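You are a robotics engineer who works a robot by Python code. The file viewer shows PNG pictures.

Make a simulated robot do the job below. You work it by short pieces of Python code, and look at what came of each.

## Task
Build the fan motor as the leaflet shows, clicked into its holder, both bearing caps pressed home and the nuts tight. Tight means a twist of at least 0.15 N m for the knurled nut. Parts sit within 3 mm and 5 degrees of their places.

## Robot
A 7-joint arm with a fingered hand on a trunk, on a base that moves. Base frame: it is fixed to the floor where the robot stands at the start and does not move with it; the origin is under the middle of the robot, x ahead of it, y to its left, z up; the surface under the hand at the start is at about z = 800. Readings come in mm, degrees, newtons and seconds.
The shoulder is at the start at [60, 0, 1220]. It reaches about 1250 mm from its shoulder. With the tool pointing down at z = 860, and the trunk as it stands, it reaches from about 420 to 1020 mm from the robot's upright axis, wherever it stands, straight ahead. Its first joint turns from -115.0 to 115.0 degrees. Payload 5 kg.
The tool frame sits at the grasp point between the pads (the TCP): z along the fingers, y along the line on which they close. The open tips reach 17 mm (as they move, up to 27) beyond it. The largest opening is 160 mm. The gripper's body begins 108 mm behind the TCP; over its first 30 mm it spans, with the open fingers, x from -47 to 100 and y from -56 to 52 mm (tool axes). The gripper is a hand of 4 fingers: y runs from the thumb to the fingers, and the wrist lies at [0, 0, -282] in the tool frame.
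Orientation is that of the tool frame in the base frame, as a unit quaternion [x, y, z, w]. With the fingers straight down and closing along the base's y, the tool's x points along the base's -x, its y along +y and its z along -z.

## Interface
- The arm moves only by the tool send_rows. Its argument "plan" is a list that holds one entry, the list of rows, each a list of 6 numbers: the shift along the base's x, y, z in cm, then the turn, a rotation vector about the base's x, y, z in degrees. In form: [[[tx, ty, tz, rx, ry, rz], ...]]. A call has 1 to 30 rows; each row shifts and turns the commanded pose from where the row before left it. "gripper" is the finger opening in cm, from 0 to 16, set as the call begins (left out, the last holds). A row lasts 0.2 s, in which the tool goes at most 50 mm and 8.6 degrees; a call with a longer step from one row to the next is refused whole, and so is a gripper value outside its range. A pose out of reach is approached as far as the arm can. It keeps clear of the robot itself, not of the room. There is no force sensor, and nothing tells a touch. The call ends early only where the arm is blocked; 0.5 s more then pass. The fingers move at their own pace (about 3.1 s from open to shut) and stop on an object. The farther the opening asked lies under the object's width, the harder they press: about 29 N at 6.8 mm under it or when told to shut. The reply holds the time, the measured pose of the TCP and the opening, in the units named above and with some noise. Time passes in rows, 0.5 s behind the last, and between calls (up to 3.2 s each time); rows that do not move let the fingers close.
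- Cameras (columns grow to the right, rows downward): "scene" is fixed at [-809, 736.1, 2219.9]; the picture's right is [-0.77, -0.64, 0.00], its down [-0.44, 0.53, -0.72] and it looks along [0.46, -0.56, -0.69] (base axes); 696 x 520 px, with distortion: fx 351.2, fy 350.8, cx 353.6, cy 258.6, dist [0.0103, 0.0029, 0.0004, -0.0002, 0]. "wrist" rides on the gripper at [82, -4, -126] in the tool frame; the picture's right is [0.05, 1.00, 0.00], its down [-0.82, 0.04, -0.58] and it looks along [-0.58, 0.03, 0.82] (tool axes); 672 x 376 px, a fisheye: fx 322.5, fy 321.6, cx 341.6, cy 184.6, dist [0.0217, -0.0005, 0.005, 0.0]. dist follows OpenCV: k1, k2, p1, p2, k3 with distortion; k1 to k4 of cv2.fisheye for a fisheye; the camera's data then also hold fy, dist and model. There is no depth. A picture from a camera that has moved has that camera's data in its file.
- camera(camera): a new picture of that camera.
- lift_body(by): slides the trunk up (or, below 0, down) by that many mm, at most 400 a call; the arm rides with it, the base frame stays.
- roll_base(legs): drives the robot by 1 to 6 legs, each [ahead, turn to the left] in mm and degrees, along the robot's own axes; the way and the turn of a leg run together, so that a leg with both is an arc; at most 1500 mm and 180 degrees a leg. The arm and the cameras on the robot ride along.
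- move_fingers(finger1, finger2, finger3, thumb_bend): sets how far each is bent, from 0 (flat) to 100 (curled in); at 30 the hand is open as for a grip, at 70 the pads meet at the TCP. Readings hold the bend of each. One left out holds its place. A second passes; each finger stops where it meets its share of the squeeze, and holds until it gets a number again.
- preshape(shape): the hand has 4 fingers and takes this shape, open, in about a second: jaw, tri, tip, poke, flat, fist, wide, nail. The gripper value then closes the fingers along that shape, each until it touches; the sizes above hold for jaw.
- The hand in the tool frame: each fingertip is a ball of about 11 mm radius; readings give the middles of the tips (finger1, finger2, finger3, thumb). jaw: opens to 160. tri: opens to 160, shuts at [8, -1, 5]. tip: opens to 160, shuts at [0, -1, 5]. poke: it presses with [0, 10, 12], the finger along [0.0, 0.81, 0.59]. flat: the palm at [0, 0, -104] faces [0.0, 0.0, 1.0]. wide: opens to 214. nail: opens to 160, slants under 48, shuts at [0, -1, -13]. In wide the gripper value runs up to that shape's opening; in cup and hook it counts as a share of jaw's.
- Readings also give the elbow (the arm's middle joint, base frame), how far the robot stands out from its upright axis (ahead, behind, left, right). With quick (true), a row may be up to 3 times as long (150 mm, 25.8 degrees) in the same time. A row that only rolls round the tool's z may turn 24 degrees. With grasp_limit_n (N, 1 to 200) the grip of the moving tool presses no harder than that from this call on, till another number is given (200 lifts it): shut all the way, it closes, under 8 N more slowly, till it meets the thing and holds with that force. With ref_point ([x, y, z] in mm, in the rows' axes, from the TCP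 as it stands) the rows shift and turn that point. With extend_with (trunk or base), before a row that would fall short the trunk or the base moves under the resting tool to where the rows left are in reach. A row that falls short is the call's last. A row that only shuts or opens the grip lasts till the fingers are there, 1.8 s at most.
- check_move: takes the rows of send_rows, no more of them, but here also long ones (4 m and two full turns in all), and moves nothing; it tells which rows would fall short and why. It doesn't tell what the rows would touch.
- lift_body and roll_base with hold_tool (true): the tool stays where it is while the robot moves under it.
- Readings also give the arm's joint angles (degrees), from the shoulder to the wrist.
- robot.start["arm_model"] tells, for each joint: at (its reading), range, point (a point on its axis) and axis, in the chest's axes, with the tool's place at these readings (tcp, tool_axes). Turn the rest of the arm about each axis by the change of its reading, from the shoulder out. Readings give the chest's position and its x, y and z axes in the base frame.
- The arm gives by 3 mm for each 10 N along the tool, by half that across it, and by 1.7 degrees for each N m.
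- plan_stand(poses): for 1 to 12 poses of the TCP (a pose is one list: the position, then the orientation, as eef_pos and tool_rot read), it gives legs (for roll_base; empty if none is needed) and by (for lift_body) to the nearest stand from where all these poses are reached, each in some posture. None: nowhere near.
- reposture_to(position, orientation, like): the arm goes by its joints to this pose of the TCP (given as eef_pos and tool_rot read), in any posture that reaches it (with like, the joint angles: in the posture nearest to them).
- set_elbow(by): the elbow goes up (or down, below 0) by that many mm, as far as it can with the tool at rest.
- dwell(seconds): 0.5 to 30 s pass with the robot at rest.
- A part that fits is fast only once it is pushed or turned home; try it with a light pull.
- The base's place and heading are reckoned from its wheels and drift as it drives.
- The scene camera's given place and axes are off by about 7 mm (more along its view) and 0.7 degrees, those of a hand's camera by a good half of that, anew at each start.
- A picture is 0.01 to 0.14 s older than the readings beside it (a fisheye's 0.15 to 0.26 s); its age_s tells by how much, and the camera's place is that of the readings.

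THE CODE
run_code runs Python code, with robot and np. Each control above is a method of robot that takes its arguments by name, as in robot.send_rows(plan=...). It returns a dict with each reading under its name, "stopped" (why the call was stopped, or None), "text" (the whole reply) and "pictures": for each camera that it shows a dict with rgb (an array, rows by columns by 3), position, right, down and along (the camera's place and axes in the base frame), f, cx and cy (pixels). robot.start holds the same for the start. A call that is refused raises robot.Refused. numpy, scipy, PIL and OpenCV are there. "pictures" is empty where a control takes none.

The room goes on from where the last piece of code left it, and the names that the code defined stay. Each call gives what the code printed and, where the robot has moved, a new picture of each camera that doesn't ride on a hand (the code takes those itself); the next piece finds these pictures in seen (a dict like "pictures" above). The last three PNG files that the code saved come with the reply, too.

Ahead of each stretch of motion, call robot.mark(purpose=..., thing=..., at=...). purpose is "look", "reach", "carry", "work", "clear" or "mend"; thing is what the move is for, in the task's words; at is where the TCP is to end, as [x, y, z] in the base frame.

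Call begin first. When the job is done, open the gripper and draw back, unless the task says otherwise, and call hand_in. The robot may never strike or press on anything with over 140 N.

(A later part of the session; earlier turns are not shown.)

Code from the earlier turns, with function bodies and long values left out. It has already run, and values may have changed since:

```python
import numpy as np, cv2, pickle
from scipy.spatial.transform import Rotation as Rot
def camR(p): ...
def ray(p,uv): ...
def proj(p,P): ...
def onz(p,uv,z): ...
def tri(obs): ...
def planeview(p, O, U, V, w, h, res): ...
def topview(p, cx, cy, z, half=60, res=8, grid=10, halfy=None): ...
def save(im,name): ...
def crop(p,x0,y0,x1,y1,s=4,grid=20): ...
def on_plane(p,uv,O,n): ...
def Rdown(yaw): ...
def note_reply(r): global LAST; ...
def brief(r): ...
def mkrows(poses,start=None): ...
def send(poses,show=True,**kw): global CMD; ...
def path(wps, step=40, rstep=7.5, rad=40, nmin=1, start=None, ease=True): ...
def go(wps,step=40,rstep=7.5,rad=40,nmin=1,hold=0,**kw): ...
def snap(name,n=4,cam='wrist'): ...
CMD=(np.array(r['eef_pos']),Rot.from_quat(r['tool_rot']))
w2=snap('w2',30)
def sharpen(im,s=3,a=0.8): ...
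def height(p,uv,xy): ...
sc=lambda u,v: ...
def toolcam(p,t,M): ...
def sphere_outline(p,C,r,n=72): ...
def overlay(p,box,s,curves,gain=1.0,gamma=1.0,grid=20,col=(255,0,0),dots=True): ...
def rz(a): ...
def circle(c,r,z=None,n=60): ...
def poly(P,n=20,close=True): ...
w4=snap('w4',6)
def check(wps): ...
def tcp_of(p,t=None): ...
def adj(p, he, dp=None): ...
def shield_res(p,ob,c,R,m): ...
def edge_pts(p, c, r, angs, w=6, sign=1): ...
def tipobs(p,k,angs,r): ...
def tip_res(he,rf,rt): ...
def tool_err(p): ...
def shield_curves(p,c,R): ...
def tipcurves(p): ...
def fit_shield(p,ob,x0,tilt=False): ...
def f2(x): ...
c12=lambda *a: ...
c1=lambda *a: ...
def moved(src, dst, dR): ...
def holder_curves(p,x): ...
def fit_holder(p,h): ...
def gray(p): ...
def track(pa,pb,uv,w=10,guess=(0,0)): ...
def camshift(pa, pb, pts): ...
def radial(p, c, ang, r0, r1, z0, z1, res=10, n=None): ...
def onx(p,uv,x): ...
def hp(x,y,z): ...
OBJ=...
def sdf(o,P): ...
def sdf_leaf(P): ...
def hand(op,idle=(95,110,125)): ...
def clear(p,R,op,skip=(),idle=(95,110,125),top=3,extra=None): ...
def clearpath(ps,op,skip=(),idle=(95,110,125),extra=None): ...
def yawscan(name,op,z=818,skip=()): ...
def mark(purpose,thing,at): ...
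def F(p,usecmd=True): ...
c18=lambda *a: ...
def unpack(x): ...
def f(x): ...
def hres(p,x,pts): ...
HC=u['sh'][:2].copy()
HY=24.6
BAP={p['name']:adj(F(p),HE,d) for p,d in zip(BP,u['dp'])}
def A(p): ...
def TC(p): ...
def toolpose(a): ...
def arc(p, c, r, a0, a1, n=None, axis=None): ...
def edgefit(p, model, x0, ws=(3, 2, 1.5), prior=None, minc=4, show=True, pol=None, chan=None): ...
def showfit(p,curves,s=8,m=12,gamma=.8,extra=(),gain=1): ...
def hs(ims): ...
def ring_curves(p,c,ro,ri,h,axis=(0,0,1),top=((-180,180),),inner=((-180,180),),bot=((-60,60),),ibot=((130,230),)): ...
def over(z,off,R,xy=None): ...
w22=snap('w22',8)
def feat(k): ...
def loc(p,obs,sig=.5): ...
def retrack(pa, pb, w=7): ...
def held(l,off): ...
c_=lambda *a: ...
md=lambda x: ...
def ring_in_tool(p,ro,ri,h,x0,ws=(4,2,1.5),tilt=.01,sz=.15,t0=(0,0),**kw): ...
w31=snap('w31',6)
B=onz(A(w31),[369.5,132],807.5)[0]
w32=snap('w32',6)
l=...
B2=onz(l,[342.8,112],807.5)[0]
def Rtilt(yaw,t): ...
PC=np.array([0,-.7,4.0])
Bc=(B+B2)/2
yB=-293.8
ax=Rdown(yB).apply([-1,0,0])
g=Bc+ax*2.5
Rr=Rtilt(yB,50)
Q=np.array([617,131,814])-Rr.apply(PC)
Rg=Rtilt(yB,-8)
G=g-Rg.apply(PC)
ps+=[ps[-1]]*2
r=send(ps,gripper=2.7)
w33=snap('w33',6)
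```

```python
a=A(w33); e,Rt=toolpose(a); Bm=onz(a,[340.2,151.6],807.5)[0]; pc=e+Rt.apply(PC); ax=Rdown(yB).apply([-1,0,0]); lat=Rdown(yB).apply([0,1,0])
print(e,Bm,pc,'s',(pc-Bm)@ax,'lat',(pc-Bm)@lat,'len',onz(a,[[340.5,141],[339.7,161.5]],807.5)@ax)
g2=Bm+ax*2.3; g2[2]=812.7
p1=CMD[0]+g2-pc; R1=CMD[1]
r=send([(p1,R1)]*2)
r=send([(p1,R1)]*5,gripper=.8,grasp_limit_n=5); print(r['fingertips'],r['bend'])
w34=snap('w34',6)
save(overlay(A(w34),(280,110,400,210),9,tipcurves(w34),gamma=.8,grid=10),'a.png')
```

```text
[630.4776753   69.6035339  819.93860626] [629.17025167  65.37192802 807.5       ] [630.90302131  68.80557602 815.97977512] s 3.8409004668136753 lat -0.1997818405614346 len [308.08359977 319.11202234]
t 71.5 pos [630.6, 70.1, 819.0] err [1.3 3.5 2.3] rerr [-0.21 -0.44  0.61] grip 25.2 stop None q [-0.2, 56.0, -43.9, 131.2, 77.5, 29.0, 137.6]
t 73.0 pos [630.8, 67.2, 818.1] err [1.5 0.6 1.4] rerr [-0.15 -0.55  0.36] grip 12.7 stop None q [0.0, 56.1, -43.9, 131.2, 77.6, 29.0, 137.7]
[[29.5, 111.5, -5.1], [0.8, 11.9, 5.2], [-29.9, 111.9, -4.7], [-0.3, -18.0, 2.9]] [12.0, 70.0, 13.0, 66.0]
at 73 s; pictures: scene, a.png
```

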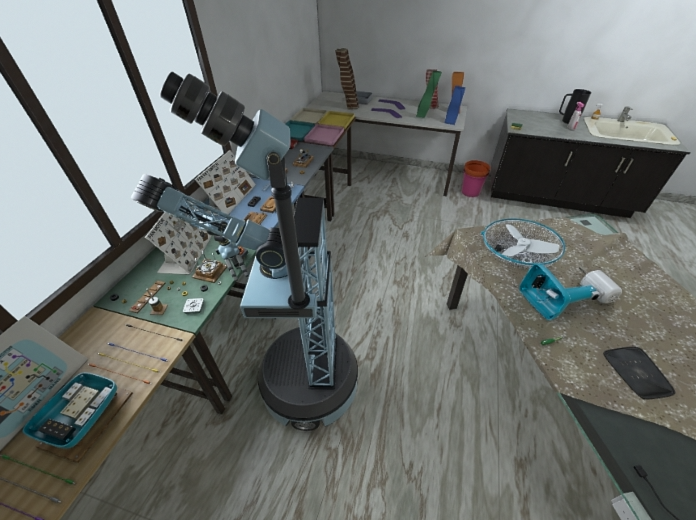

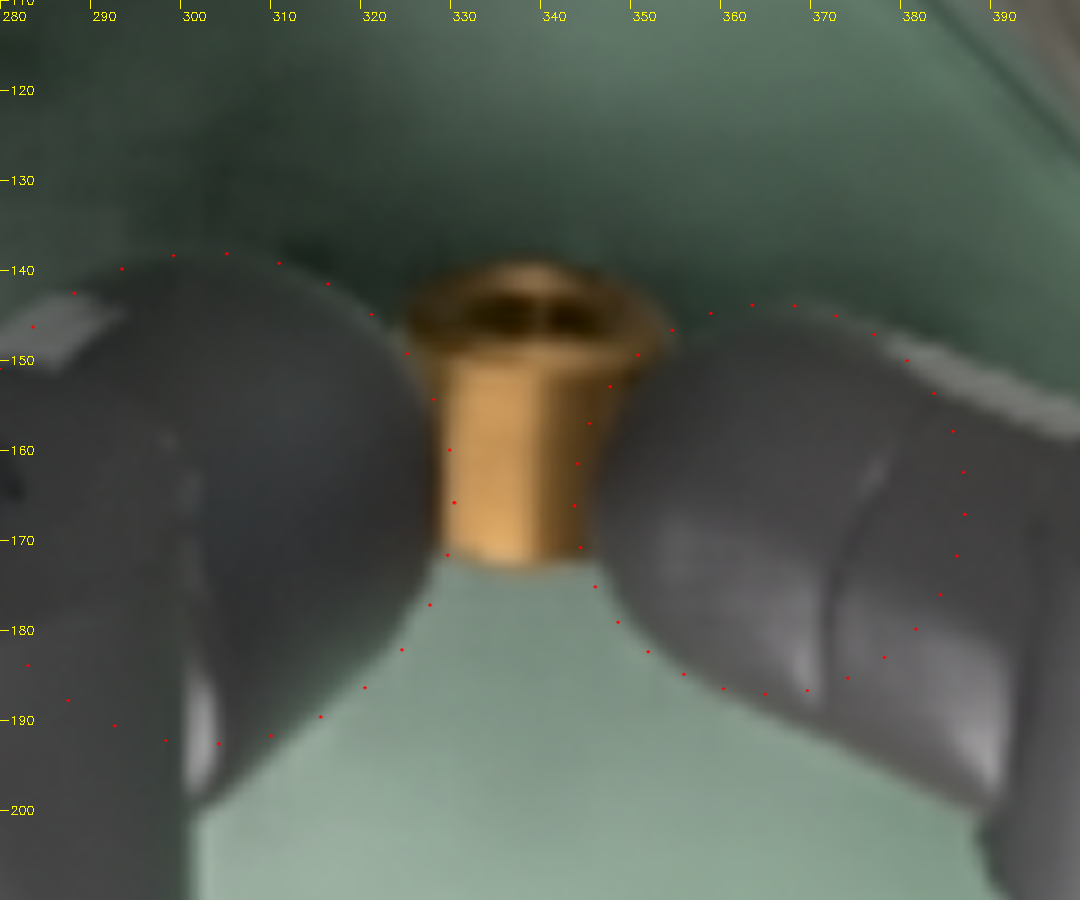

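```python
p1,R1=CMD
r=send([(p1+[0,0,d],R1) for d in (2,5,9,12,12,12)]); print(r['fingertips'],r['bend'])
w35=snap('w35',6)
save(overlay(A(w35),(280,110,400,210),9,tipcurves(w35),gamma=.8,grid=10),'a.png')
```

```text
t 74.5 pos [630.0, 66.5, 829.0] err [ 0.7 -0.1  0.3] rerr [-0.21 -0.04  0.33] grip 7.1 stop None q [-0.8, 55.3, -45.2, 131.5, 75.4, 30.0, 139.4]
[[30.9, 123.3, -14.3], [0.2, 14.0, 5.7], [-30.2, 123.0, -12.2], [0.2, -16.3, 4.4]] [3.0, 68.0, 4.0, 68.0]
at 75 s; pictures: scene, a.png
```

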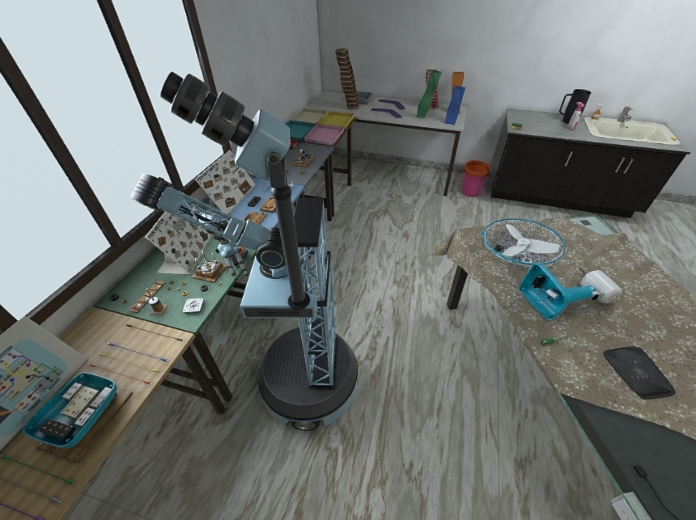

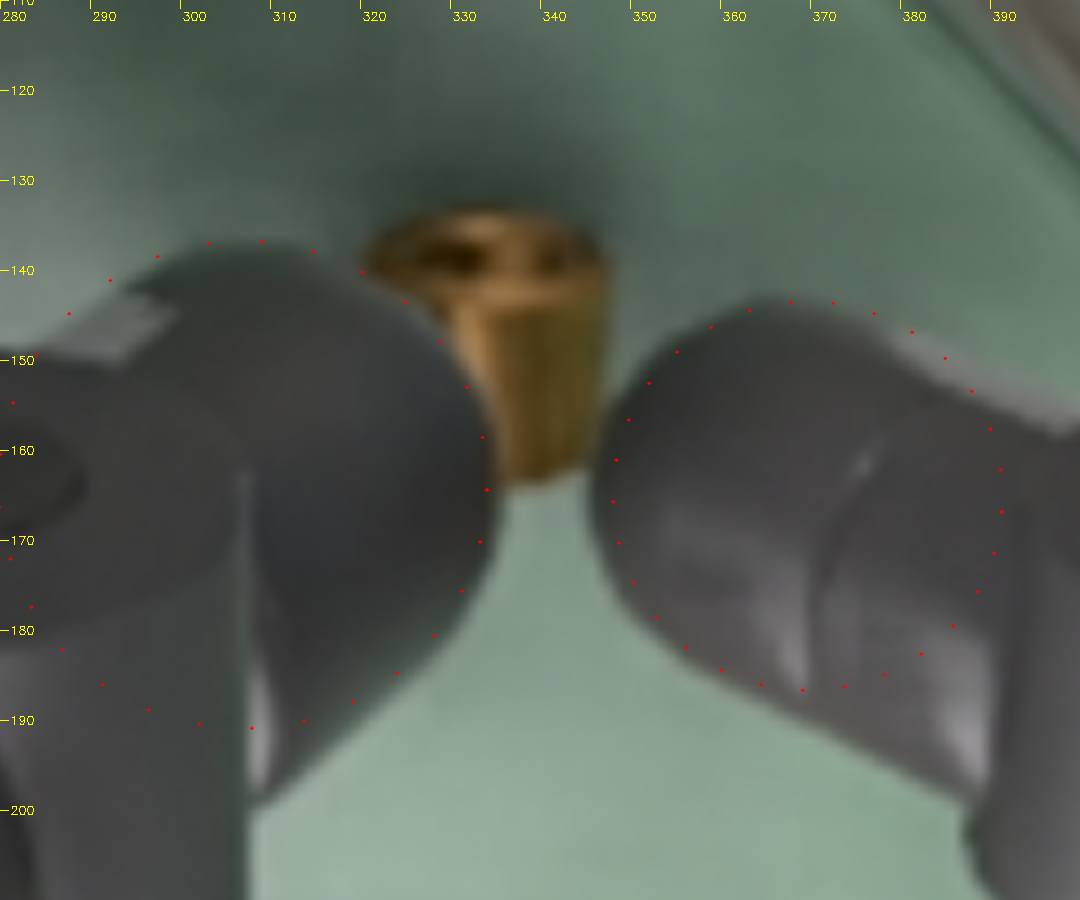

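```python
h7=r'''
SHAPE='nail'
hand_tip=hand if 'hand_tip' not in globals() else hand_tip
def hand(op,idle=(95,110,125)):
    if SHAPE!='nail' or op>48: return hand_tip(op,idle)
    S=[]
    def seg(a,b,ra,rb,n=5):
        for t in np.linspace(0,1,n): S.append([*(np.array(a)*(1-t)+np.array(b)*t),ra*(1-t)+rb*t])
    h=op/2
    seg((0,h+10.5,-12.3),(0,h+34,-22),10.5,13); seg((0,h+34,-22),(0,h*.6+59,-54),13,14); seg((0,h*.6+59,-54),(0,42,-108),14,16)
    seg((0,-h-12.5,-13.8),(0,-h-34,-21.5),13,15); seg((0,-h-34,-21.5),(0,-h*.6-57,-59.5),15,18); seg((0,-h*.6-57,-59.5),(0,-40,-120),18,18)
    for s_ in(1,-1): seg((-4,s_*(h+5),-1),(4,s_*(h+5),-1),1.5,1.5,3)
    T=hand_tip(op,idle)
    return np.vstack([np.array(S),T[30:]])
def yawscan(name,op,z=818,skip=(),idle=(95,110,125),thr=3,st=10):
    o=OBJ[name]; out=[]
    for y in range(-300,101,st):
        c_=clear([o[0],o[1],z],Rdown(y),op,(name,)+tuple(skip),idle)[0]
        if c_[0]>thr: out.append((y,)+c_)
    print(name,out)
'''
open('h7.py','w').write(h7); exec(h7)
a=A(w32); a31=A(w31); a2=A(w2)
p2=lambda u,v:[672-u/8,200-v/8]
print('bushB',tri([(a,[334,360]),(a2,p2(392,787))]))
print('nutB',tri([(a,[336,338.5]),(a2,p2(300,1165))]),'nutC',tri([(a,[310,355.5]),(a2,p2(565,815))]))
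print('spacerB',onz(a2,p2(193,1042),811),'feltB',onz(a,[395.3,338.8],810),'capA',onz(a,[418.5,304],820),'spacerA',onz(a,[436,248.5],811))
Bm=onz(A(w35),[333.5,148],807.5)[0]; print(Bm); OBJ['bushA']=(Bm[0],Bm[1],9,800,815)
yawscan('bushB',25,807,idle=(105,125),thr=0)
```

```text
bushB (array([767.04348846, 414.82329873, 807.99168951]), [array([0.9, 1.8]), array([-1.6, -1.7])])
nutB (array([737.03630932, 342.42348364, 809.71913492]), [array([0.7, 1.4]), array([-1.3, -1.3])]) nutC (array([793.58403049, 387.8560331 , 807.14225815]), [array([0.6, 1.2]), array([-1.1, -1.2])])
spacerB [[722.6819688  381.57204525 811.        ]] feltB [[667.47121917 368.58357978 810.        ]] capA [[624.0929221  279.44976949 820.        ]] spacerA [[594.30279091 210.07698529 811.        ]]
[632.27128027  62.27158174 807.5       ]
bushB [(-250, 2.1, 'tray'), (-220, 3.8, 'tray'), (-210, 2.0, 'hbase'), (-200, 0.4, 'hbase'), (-190, 6.5, 'leaflet'), (-170, 1.1, 'hbase'), (-110, 2.0, 'nutC')]
at 75 s; pictures: none, as the robot has not moved
```

```python
OBJ['bushB']=(765,410,7.5,800,812); OBJ['nutB']=(735,340,10.5,800,813); OBJ['nutC']=(792,381,10.5,800,813); OBJ['spacerB']=(720,380,8,800,812)
up=np.array([624,78,890.]); Ru=Rdown(-290)
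mark('clear','bronze bush left lying for later',up)
r=go([(CMD[0]+[0,0,30],None),(up,Ru)],rad=15,step=25)
r=robot.preshape(shape='nail'); note_reply(r)
Rg=Rdown(-200)
wps=[([600,190,955],Rdown(-260)),([690,345,955],Rdown(-215)),([765,410,900],Rg),([765,410,865],Rg)]
ps=path(wps,rad=70,step=35); print(len(ps)); 
for i,(p,R) in enumerate(ps): print(clear(p,R,max(25,160-10*max(i-1,0)),idle=(125,),top=1),end=' ')
t=check(wps); assert 'every row is in reach' in t
```

```text
t 75.7 pos [626.6, 77.7, 889.8] err [ 2.6 -0.3 -0.2] rerr [-0.25 -0.04  0.21] grip 7.3 stop None q [0.8, 45.0, -47.2, 135.7, 73.8, 32.4, 131.7]
16
[(39.4, 'coil')] [(34.0, 'stud0')] [(-5.0, 'stud0')] [(12.5, 'stud0')] [(10.7, 'stud1')] [(29.8, 'stud1')] [(42.0, 'stud3')] [(61.7, 'stud3')] [(61.5, 'stud1')] [(59.1, 'stud1')] [(35.8, 'stud1')] [(26.1, 'stud1')] [(23.1, 'stud3')] [(20.7, 'stud3')] [(29.7, 'leaflet')] [(26.9, 'hblock')] every row is in reach
fingertips at the last pose, as now bent (base frame): [[752.0, 284.0, 880.0], [736.0, 329.0, 857.0], [695.0, 304.0, 880.0], [795.0, 492.0, 858.0]]
at 77 s; pictures: scene
```

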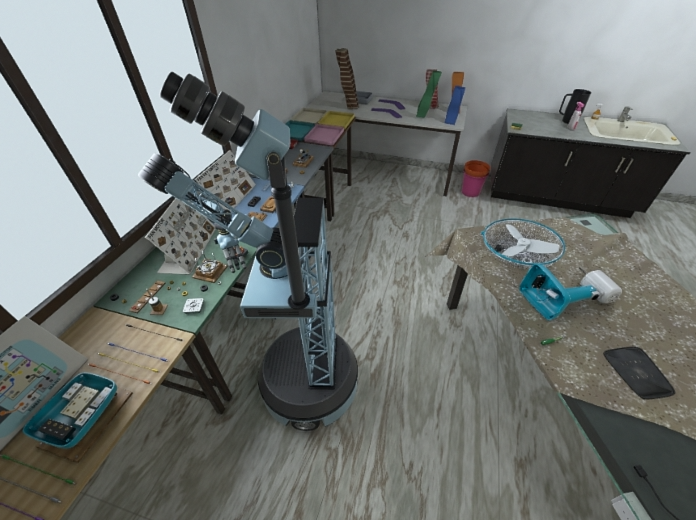

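```python
wps=[([615,105,965],Rdown(-280)),([690,345,970],Rdown(-215)),([765,410,905],Rg),([765,410,868],Rg)]
ps=path(wps,rad=45,step=35)
cl=[clear(p,R,max(25,160-10*max(i-1,0)),idle=(125,),top=1)[0] for i,(p,R) in enumerate(ps)]; print(len(ps),min(cl)); assert min(cl)[0]>12
mark('reach','second bronze bush',[765,410,807])
r=send(ps+[ps[-1]]*2,gripper=2.5); print(r['fingertips'])
w36=snap('w36',6)
save(overlay(A(w36),(0,0,672,376),2,[],gamma=.8,grid=40),'a.png')
save(topview(A(w36),750,410,812,100,5,20,halfy=130),'b.png')
```

```text
17 (23.0, 'stud3')
t 80.7 pos [766.2, 410.8, 868.5] err [1.2 0.8 0.5] rerr [ 0.19 -0.27  0.19] grip 25.5 stop None q [-12.2, 52.7, -32.8, 102.7, 44.3, 38.1, 104.1]
[[30.1, 124.1, -13.8], [-0.4, 23.4, -11.6], [-29.3, 123.5, -14.8], [-0.3, -24.8, -14.7]]
at 81 s; pictures: scene, a.png, b.png
```

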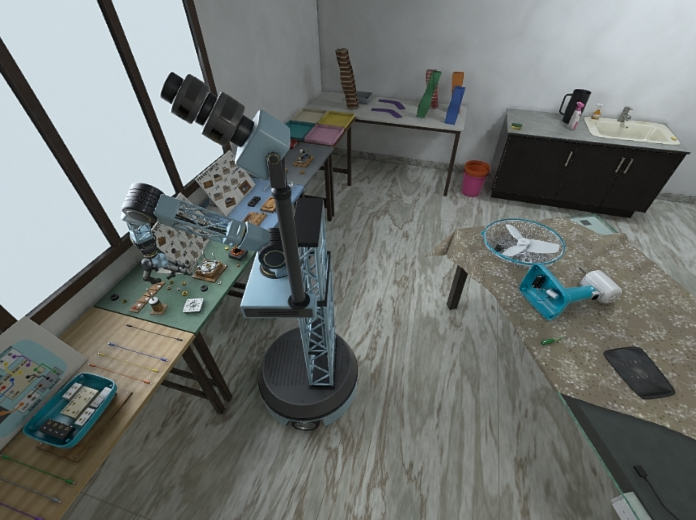

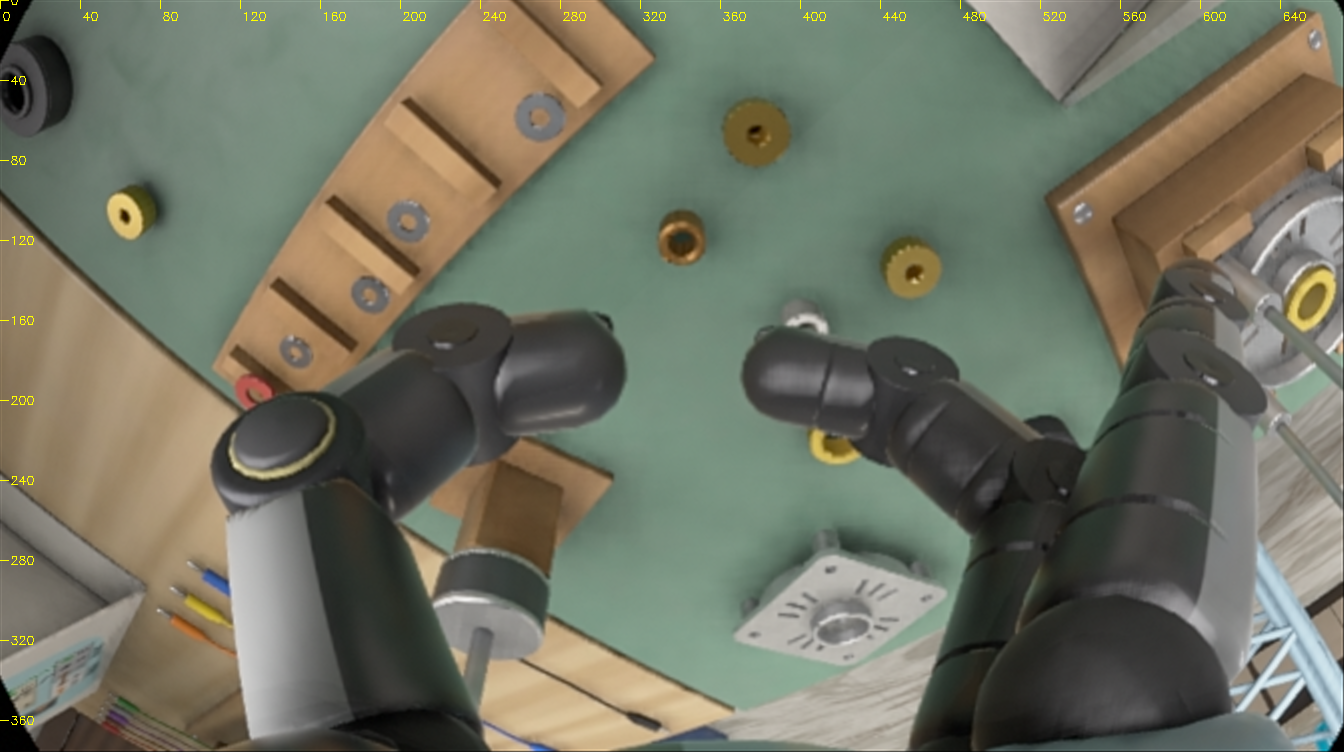

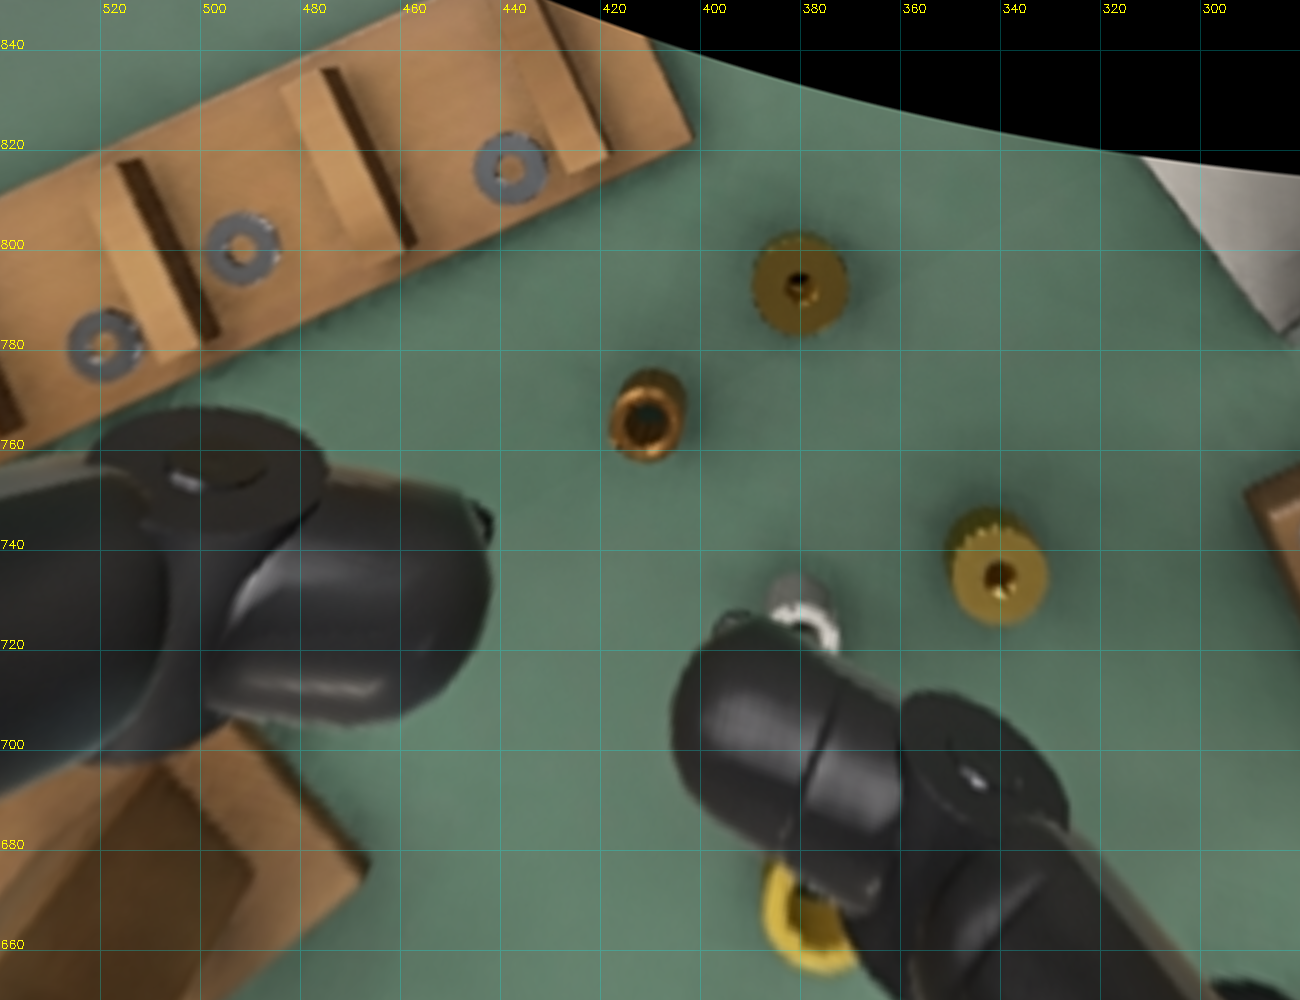

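```python
save(overlay(w36,(90,0,340,220),5.5,[],gamma=.9,grid=10),'a.png')
save(overlay(w4,(235,0,485,85),5.5,[],gamma=.8,grid=10),'b.png')
```

```text
at 81 s; pictures: a.png, b.png
```

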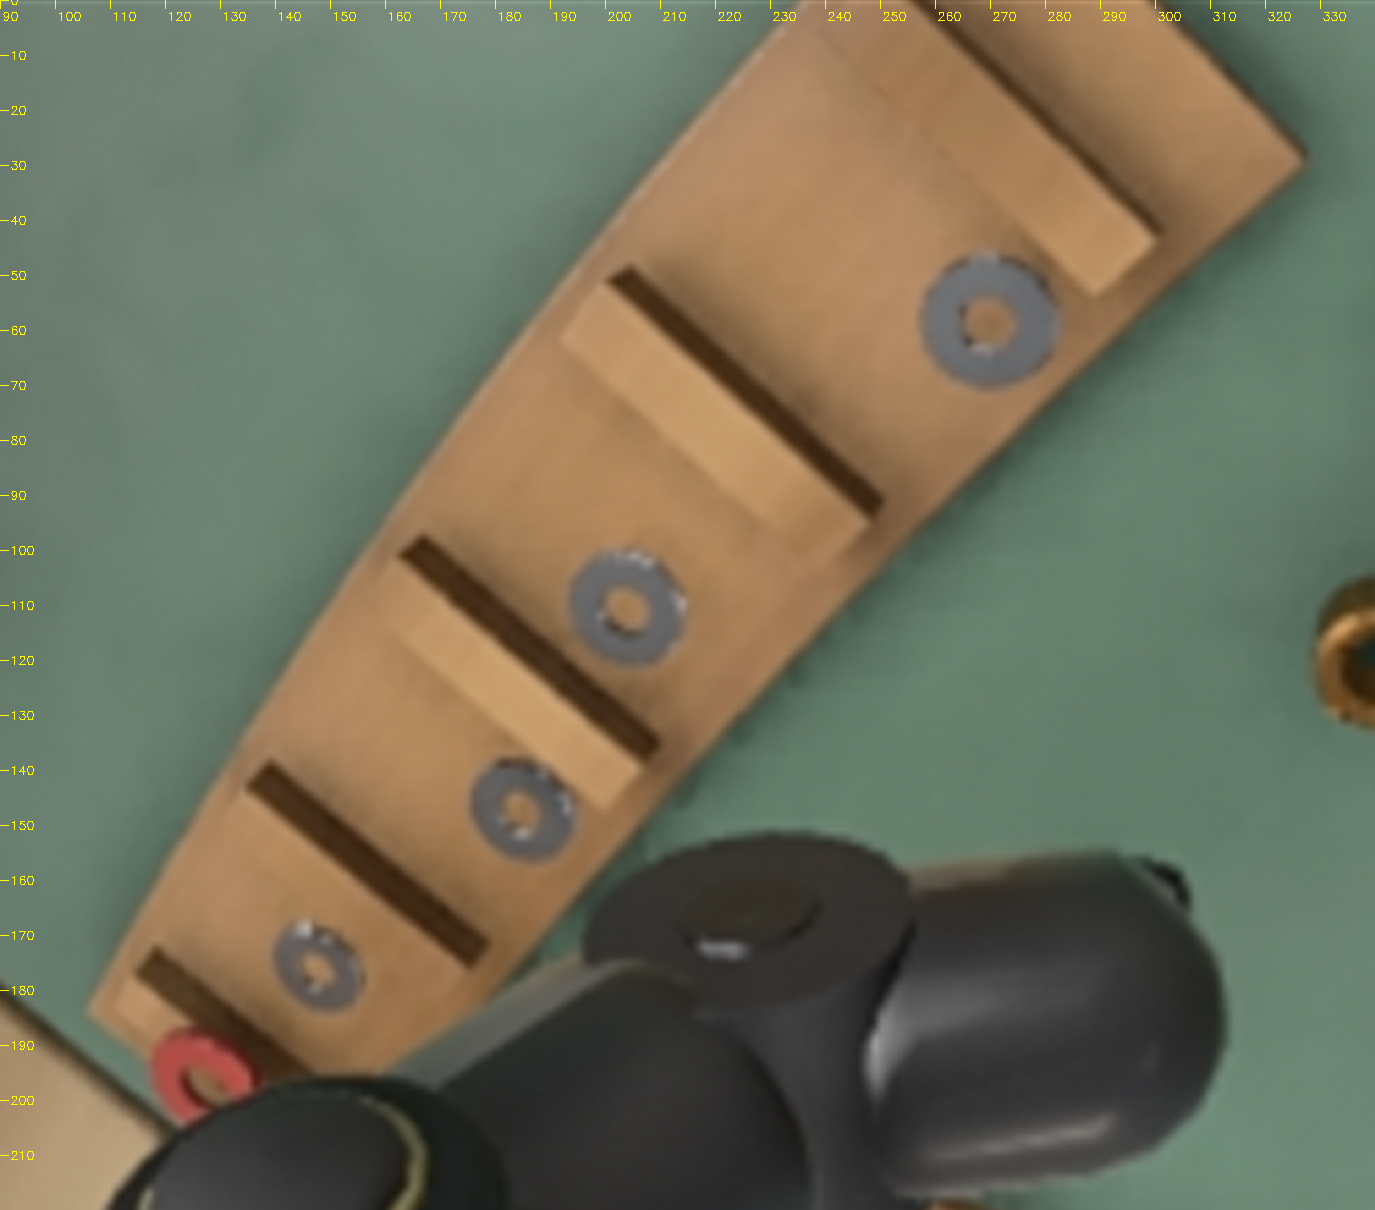

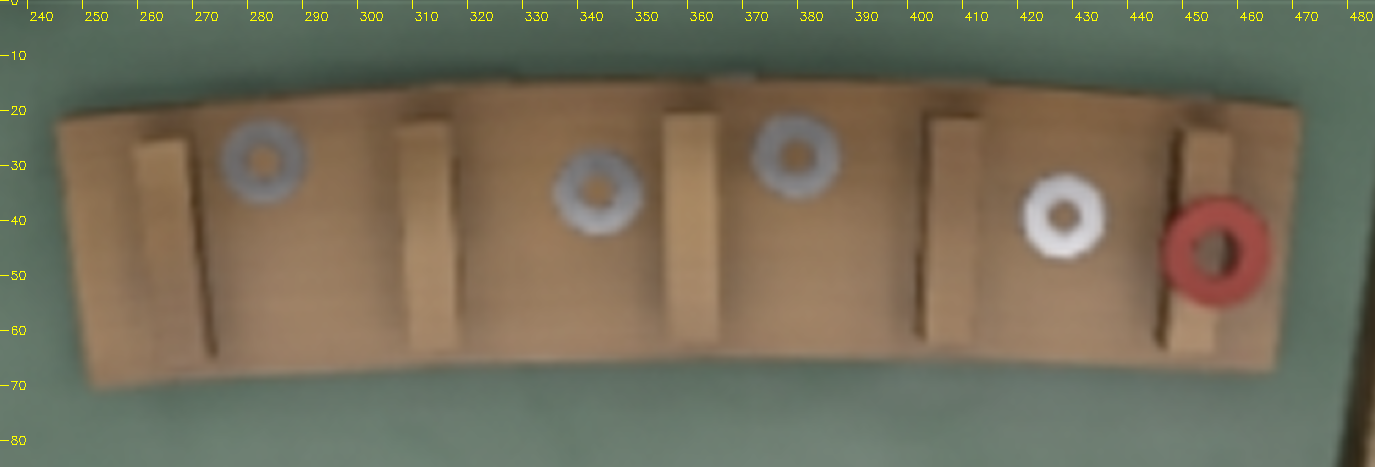

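```python
a=A(w36); b4=BAP['w4']; ca=lambda *q:np.array(q)/5.5+[90,0]; cb=lambda *q:np.array(q)/5.5+[235,0]
TR={}
for n_,p_,q_ in (('W1',(989,321),(263,161)),('W2',(627,608),(598,192)),('W3',(522,810),(796,156)),('W4',(318,966),(1064,216)),('red',(205,1078),(1216,251)),('corner',(1307,160),(55,122)),('corner2',(87,1010),(1274,372)),('rail1',(1095,297),(186,138)),('rail3',(608,811),(716,113)),('rail2far',(560,338),(457,348))):
    X,res=tri([(a,ca(*p_)),(b4,cb(*q_))]); TR[n_]=X; print(n_,X.round(1),res, ((X-np.r_[HC,0])@rz(HY)).round(1))
print(np.linalg.norm(np.diff(onz(a,[ca(920,321),ca(1059,321)],TR['W1'][2]),axis=0)),np.linalg.norm(np.diff(onz(a,[ca(962,321),ca(1016,321)],TR['W1'][2]),axis=0)))
OBJ['bushB']=(765.3,410.7,7.5,800,812); OBJ['nutB']=(734.5,340,10.5,800,813); OBJ['nutC']=(792.5,380,10.5,800,813); OBJ['spacerB']=(722,380,8,800,812); OBJ['feltB']=(668,374,13,800,810)
OBJ['tray']=(799,511,24,108,24.6,800,811)
yawscan('bushB',25,806.5,idle=(105,125),thr=0,st=5)
```

```text
W1 [815.8 439.6 806.6] [array([-0.8, -0.4]), array([-0.2, -0.5])] [195.6 180.7 806.6]
W2 [799.4 494.6 807.1] [array([-0.7, -0.3]), array([-0.1, -0.5])] [203.6 237.5 807.1]
W3 [779.7 522.4 807.7] [array([-0.6, -0.3]), array([-0.1, -0.5])] [197.2 271.  807.7]
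W4 [768.4 569.2 807.2] [array([-0.4, -0.2]), array([-0.1, -0.4])] [206.4 318.3 807.2]
red [760.9 594.  815.9] [array([0.3, 0.1]), array([0. , 0.3])] [210.  344.  815.9]
corner [821.6 402.3 805.2] [array([-1.2, -0.5]), array([-0.4, -0.7])] [185.3 144.4 805.2]
corner2 [774.9 619.4 806.6] [array([-0.2, -0.1]), array([-0. , -0.2])] [233.3 361.2 806.6]
rail1 [815.4 426.5 812.5] [array([-0.8, -0.3]), array([-0.2, -0.5])] [189.8 169.  812.5]
rail3 [778.1 506.2 814.4] [array([-0.7, -0.3]), array([-0.1, -0.5])] [189.  257.  814.4]
rail2far [832.9 482.9 814.4] [array([-0.7, -0.3]), array([-0.1, -0.5])] [229.2 213.  814.4]
15.290347355829415 5.938518358433752
bushB [(-250, 2.1, 'tray'), (-220, 1.4, 'feltB'), (-215, 3.9, 'tray'), (-210, 3.5, 'hbase'), (-205, 0.2, 'hbase'), (-200, 0.1, 'hbase'), (-195, 5.3, 'hbase'), (-190, 4.5, 'leaflet'), (-170, 2.6, 'hbase'), (-165, 1.4, 'nutC'), (-115, 0.4, 'nutC'), (-110, 2.1, 'nutC'), (-105, 1.6, 'tray'), (-85, 0.3, 'tray'), (-80, 0.4, 'tray')]
at 81 s; pictures: none, as the robot has not moved
```

```python
Rg=Rdown(-195); G=np.array([765.3,410.7,808])-Rg.apply([0,0,0])-[.9,.8,0]
ps=path([(G+[0,0,25],Rg),(G,None)],step=18,rad=10); r=send(ps+[ps[-1]]*2); print(r['fingertips'])
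w37=snap('w37',6); a=A(w37)
md=lambda x:ring_curves(a,[x[0],x[1],810.8],7.57,4,10.6,top=((-50,50),),inner=(),ibot=(),bot=((-70,70),))
x=edgefit(a,md,[765.3,410.7],ws=(5,3,1.5)); e,Rt=toolpose(a); print(e,Rt.inv().apply([*x,800]-e))
save(overlay(a,(280,120,400,220),9,tipcurves(w37)+[proj(a,c_) for c_ in md(x)],gamma=.8,grid=10),'a.png')
```

```text
t 82.1 pos [765.2, 410.7, 807.0] err [ 0.8  0.8 -1. ] rerr [-0.13 -0.1  -0.06] grip 25.5 stop None q [-9.0, 57.4, -28.2, 101.2, 45.9, 33.6, 98.1]
[[30.1, 124.1, -13.8], [-0.4, 23.4, -11.6], [-29.3, 123.5, -14.8], [-0.3, -24.8, -14.7]]
fit [763.48 411.23] sd [0.05 0.07] used 37/39 rms 0.26
[764.88615929 410.45573147 807.45209707] [-1.55655512 -0.39735304  7.45086873]
at 82 s; pictures: scene, a.png
```

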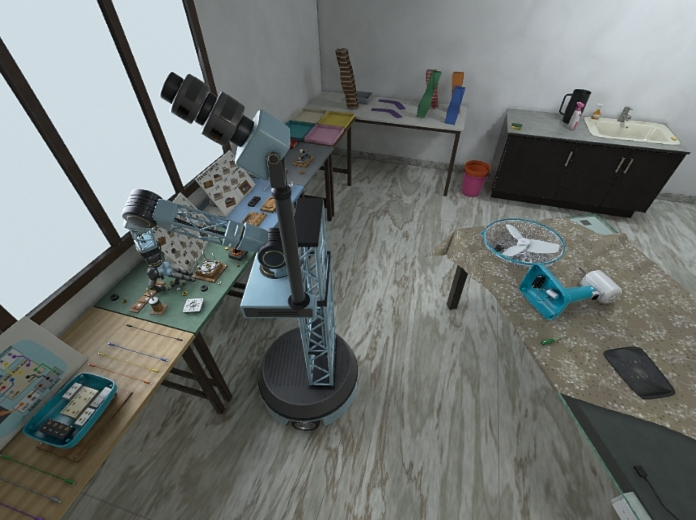

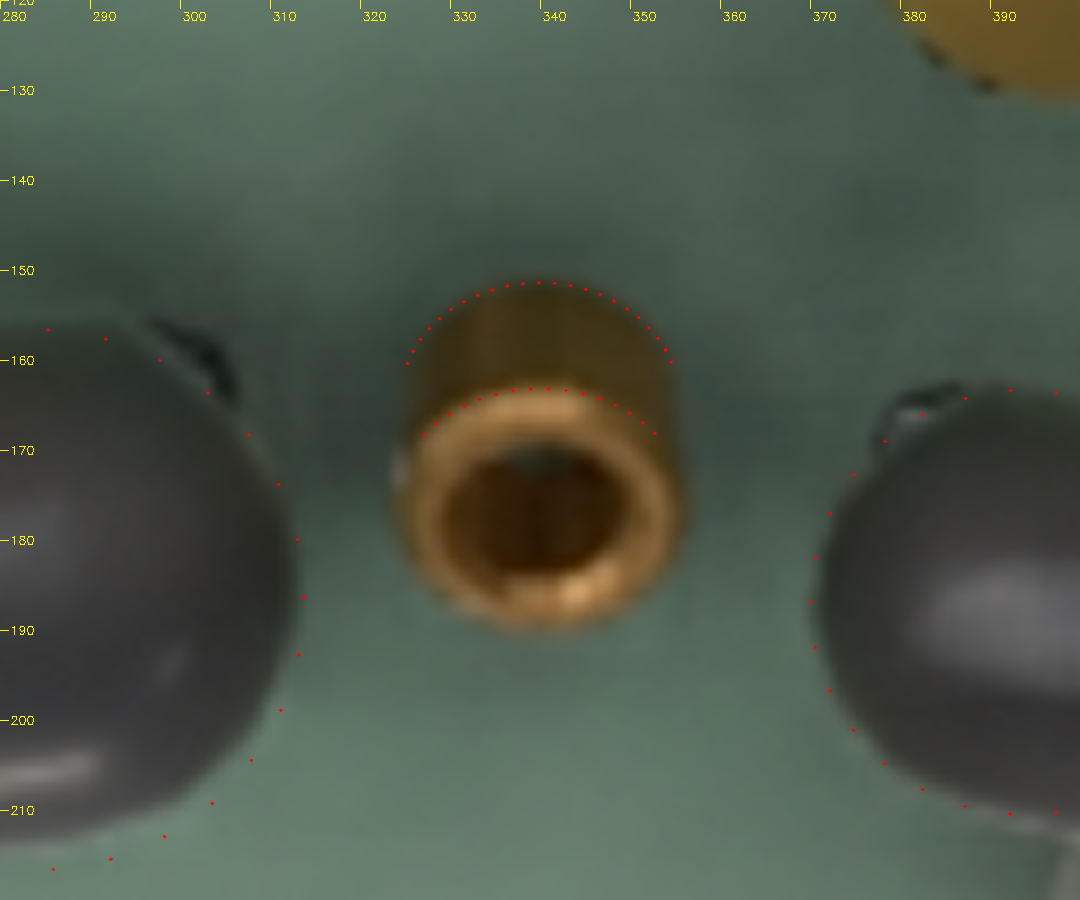

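```python
p1=CMD[0]+CMD[1].apply([-1.4,0,0]); R1=CMD[1]
r=send([(p1,R1)])
r=send([(p1,R1)]*6,gripper=0,grasp_limit_n=5); print(r['fingertips'],r['bend'])
w38=snap('w38',6)
save(overlay(A(w38),(280,120,400,220),9,tipcurves(w38),gamma=.8,grid=10),'a.png')
```

```text
t 82.7 pos [763.5, 409.6, 808.0] err [ 0.5 -0.7  0. ] rerr [-0.13 -0.1  -0.06] grip 25.5 stop None q [-9.1, 57.3, -28.1, 101.4, 46.0, 33.4, 98.1]
t 85.1 pos [762.3, 410.3, 807.4] err [-0.7  0.  -0.6] rerr [-0.31  0.27  0.07] grip 5.2 stop None q [-9.4, 57.5, -28.5, 101.2, 45.6, 33.9, 98.5]
[[30.0, 111.2, -2.9], [0.0, 11.9, -10.9], [-29.7, 104.3, -0.7], [-0.4, -18.2, -12.4]] [13.0, 74.0, 19.0, 59.0]
at 85 s; pictures: scene, a.png
```

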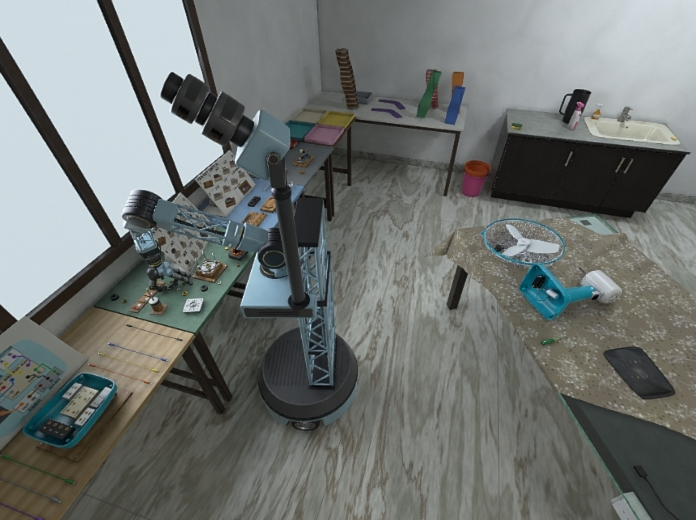

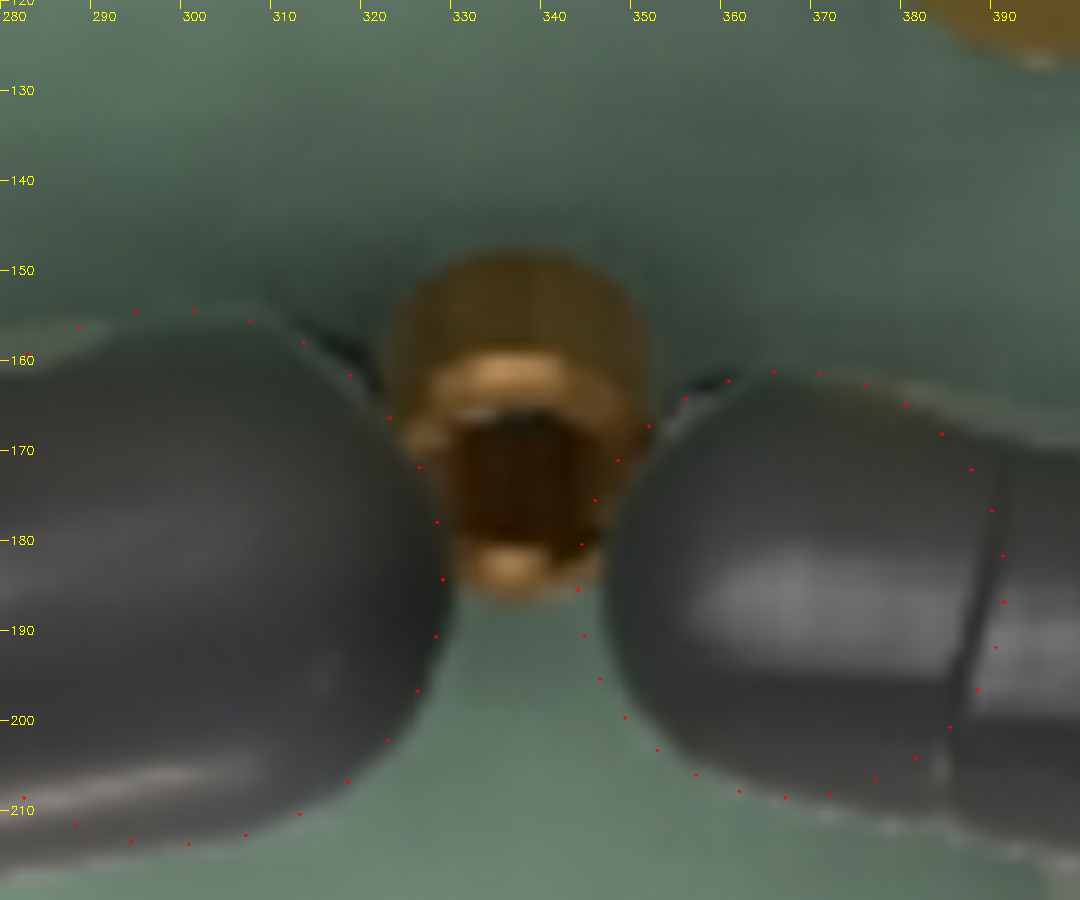

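```python
mark('carry','bronze bush',[*HC,856])
p1,R1=CMD
r=send([(p1+[0,0,d],R1) for d in (5,13,21,29,35,35)]); print(r['fingertips'],r['bend'])
w39=snap('w39',6)
BUSH=dict(top=((-50,50),(150,210)),inner=(),ibot=(),bot=((-65,65),))
x,off,im=ring_in_tool(w39,7.57,4.0,10.6,[.5,-1.5,-3],tilt=8,**BUSH); save(im,'a.png')
```

```text
t 86.6 pos [763.7, 412.4, 842.2] err [ 0.7  2.1 -0.8] rerr [-0.11  0.01  0.05] grip 5.2 stop None q [-11.0, 54.7, -30.8, 102.3, 45.1, 36.1, 98.8]
[[29.6, 111.1, -3.8], [0.0, 11.9, -10.9], [-29.5, 100.7, 0.6], [-0.4, -18.2, -12.4]] [13.0, 74.0, 22.0, 59.0]
fit [ 0.09 -1.55 -2.92  0.44  0.04] sd [0.14 0.08 0.22 0.39 0.69] used 44/47 rms 0.29
bottom in tool [ 0.01 -1.55  7.68]
at 87 s; pictures: scene, a.png
```

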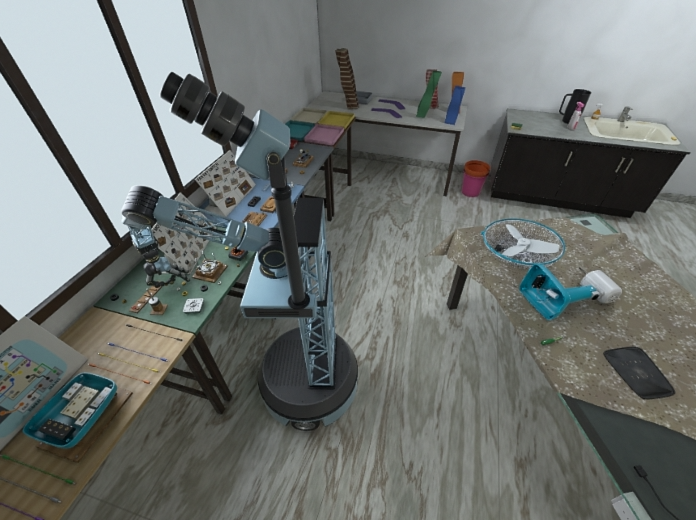

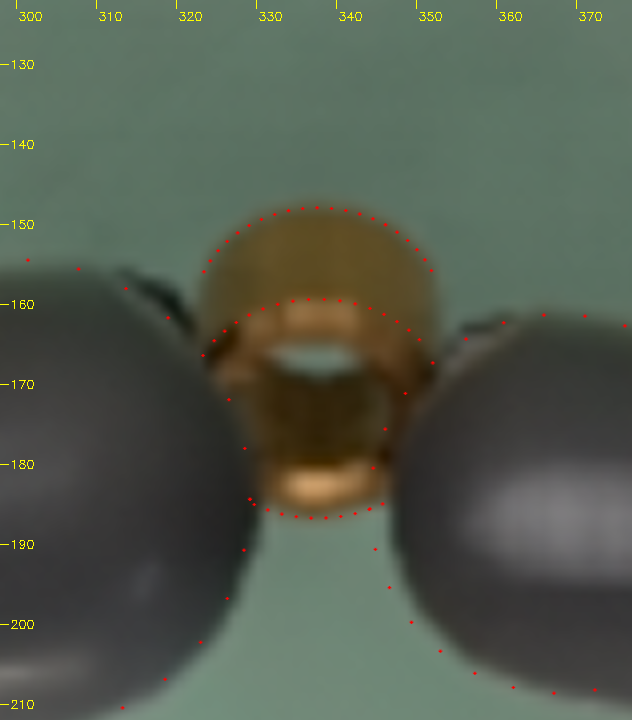

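```python
Rp=Rdown(HY-180); FT=854.3
wps=[([757,385,962],Rdown(-182)),(over(955,off,Rp),Rp),(over(FT+3,off,Rp)-[.8,1.2,0],None)]
ps=path(wps,rad=40,step=32); print(len(ps),clearpath(ps,7,skip=('bushB',),idle=(100,111)))
r=send(ps+[ps[-1]]*2)
w40=snap('w40',8); print(r['fingertips'])
a=A(w40); ks=list(w22['obs'])
save(overlay(a,(200,20,480,280),4.5,[proj(a,feat(k)) for k in ks],gamma=.9),'a.png')
```

```text
14 [(12.9, 'stud1'), (14.8, 'post1'), (15.2, 'stud3'), (15.5, 'hblock'), (15.5, 'stud0')]
t 89.9 pos [713.2, 191.7, 864.2] err [ 0.2  0.5 -0.8] rerr [ 0.06  0.25 -0.  ] grip 5.2 stop None q [14.1, 42.4, -18.8, 121.4, 36.2, 22.0, 43.9]
[[29.6, 111.1, -3.8], [0.0, 11.9, -10.9], [-29.5, 100.7, 0.6], [-0.4, -18.2, -12.4]]
at 90 s; pictures: scene, a.png
```

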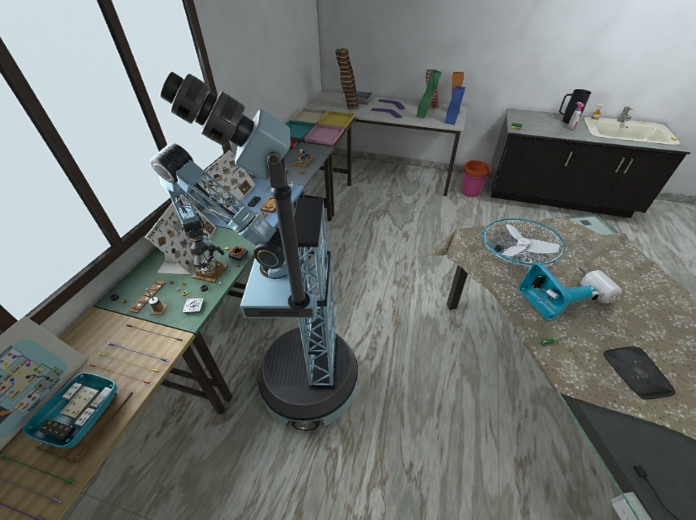

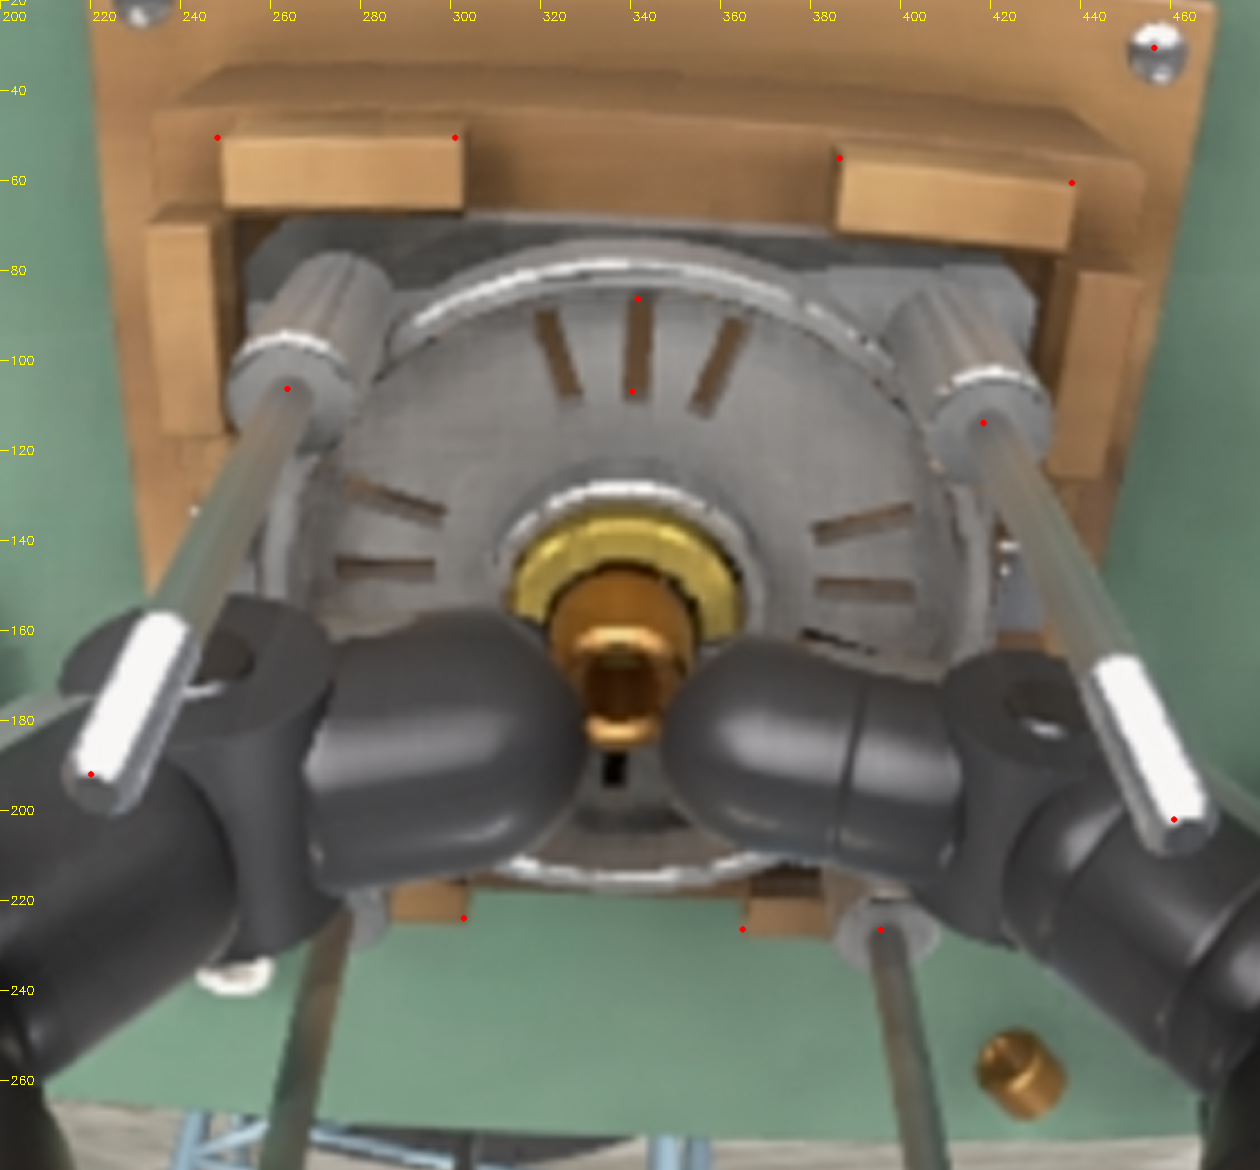

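```python
l=loc(w40,{'p++':c_(291,392),'p+-':c_(988,424),'p--':c_(886,932),'u++':c_(96,788),'u+-':c_(1178,830),'so+x':c_(642,295),'si+x':c_(635,400),'s+-':c_(1157,54),'Xo2':c_(222,136),'Xo1':c_(464,137),'Xo-1':c_(838,160),'Xo-2':c_(1074,183),'xo1':c_(466,923),'xo-1':c_(748,933)})
x,off,im=ring_in_tool(w40,7.57,4.0,10.6,[0,-1.5,-3],tilt=8,ws=(1.5,1.2),**BUSH)
q=held(l,off)
md=lambda x:ring_curves(l,[x[0],x[1],FT],12.85,7.97,10,top=((-85,85),),inner=((-75,75),),bot=(),ibot=())
xf=edgefit(l,md,HC,ws=(2,1.2),pol=[-1,1]); print('bush-felt',q[:2]-xf)
save(hs([im,showfit(l,md(xf),12)]),'a.png')
```

```text
loc [-0.    0.48 -0.4  -0.04  0.13 -0.05] res {'p++': [-0.2, 0.2], 'p+-': [-0.0, 0.6], 'p--': [-0.3, 0.1], 'u++': [-0.1, -0.8], 'u+-': [0.5, -0.4], 'so+x': [-0.1, 1.5], 'si+x': [0.2, -1.3], 's+-': [0.3, -1.2], 'Xo2': [-0.6, 0.9], 'Xo1': [-1.3, 0.7], 'Xo-1': [1.3, 0.2], 'Xo-2': [0.5, 0.5], 'xo1': [0.2, -0.6], 'xo-1': [-0.5, -0.4]}
fit [ 0.38 -1.5  -2.99 -0.92 -0.47] sd [0.1  0.1  0.15 0.49 0.78] used 42/47 rms 0.46
bottom in tool [ 0.55 -1.41  7.61]
held point [713.13 194.24 856.62] from axis [-0.07  0.4 ] in holder axes [0.1  0.39] tilt [ 0.48 -0.03]
fit [713.12 194.05] sd [0.05 0.06] used 48/53 rms 0.42
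bush-felt [0.00640275 0.19312481]
at 90 s; pictures: a.png
```

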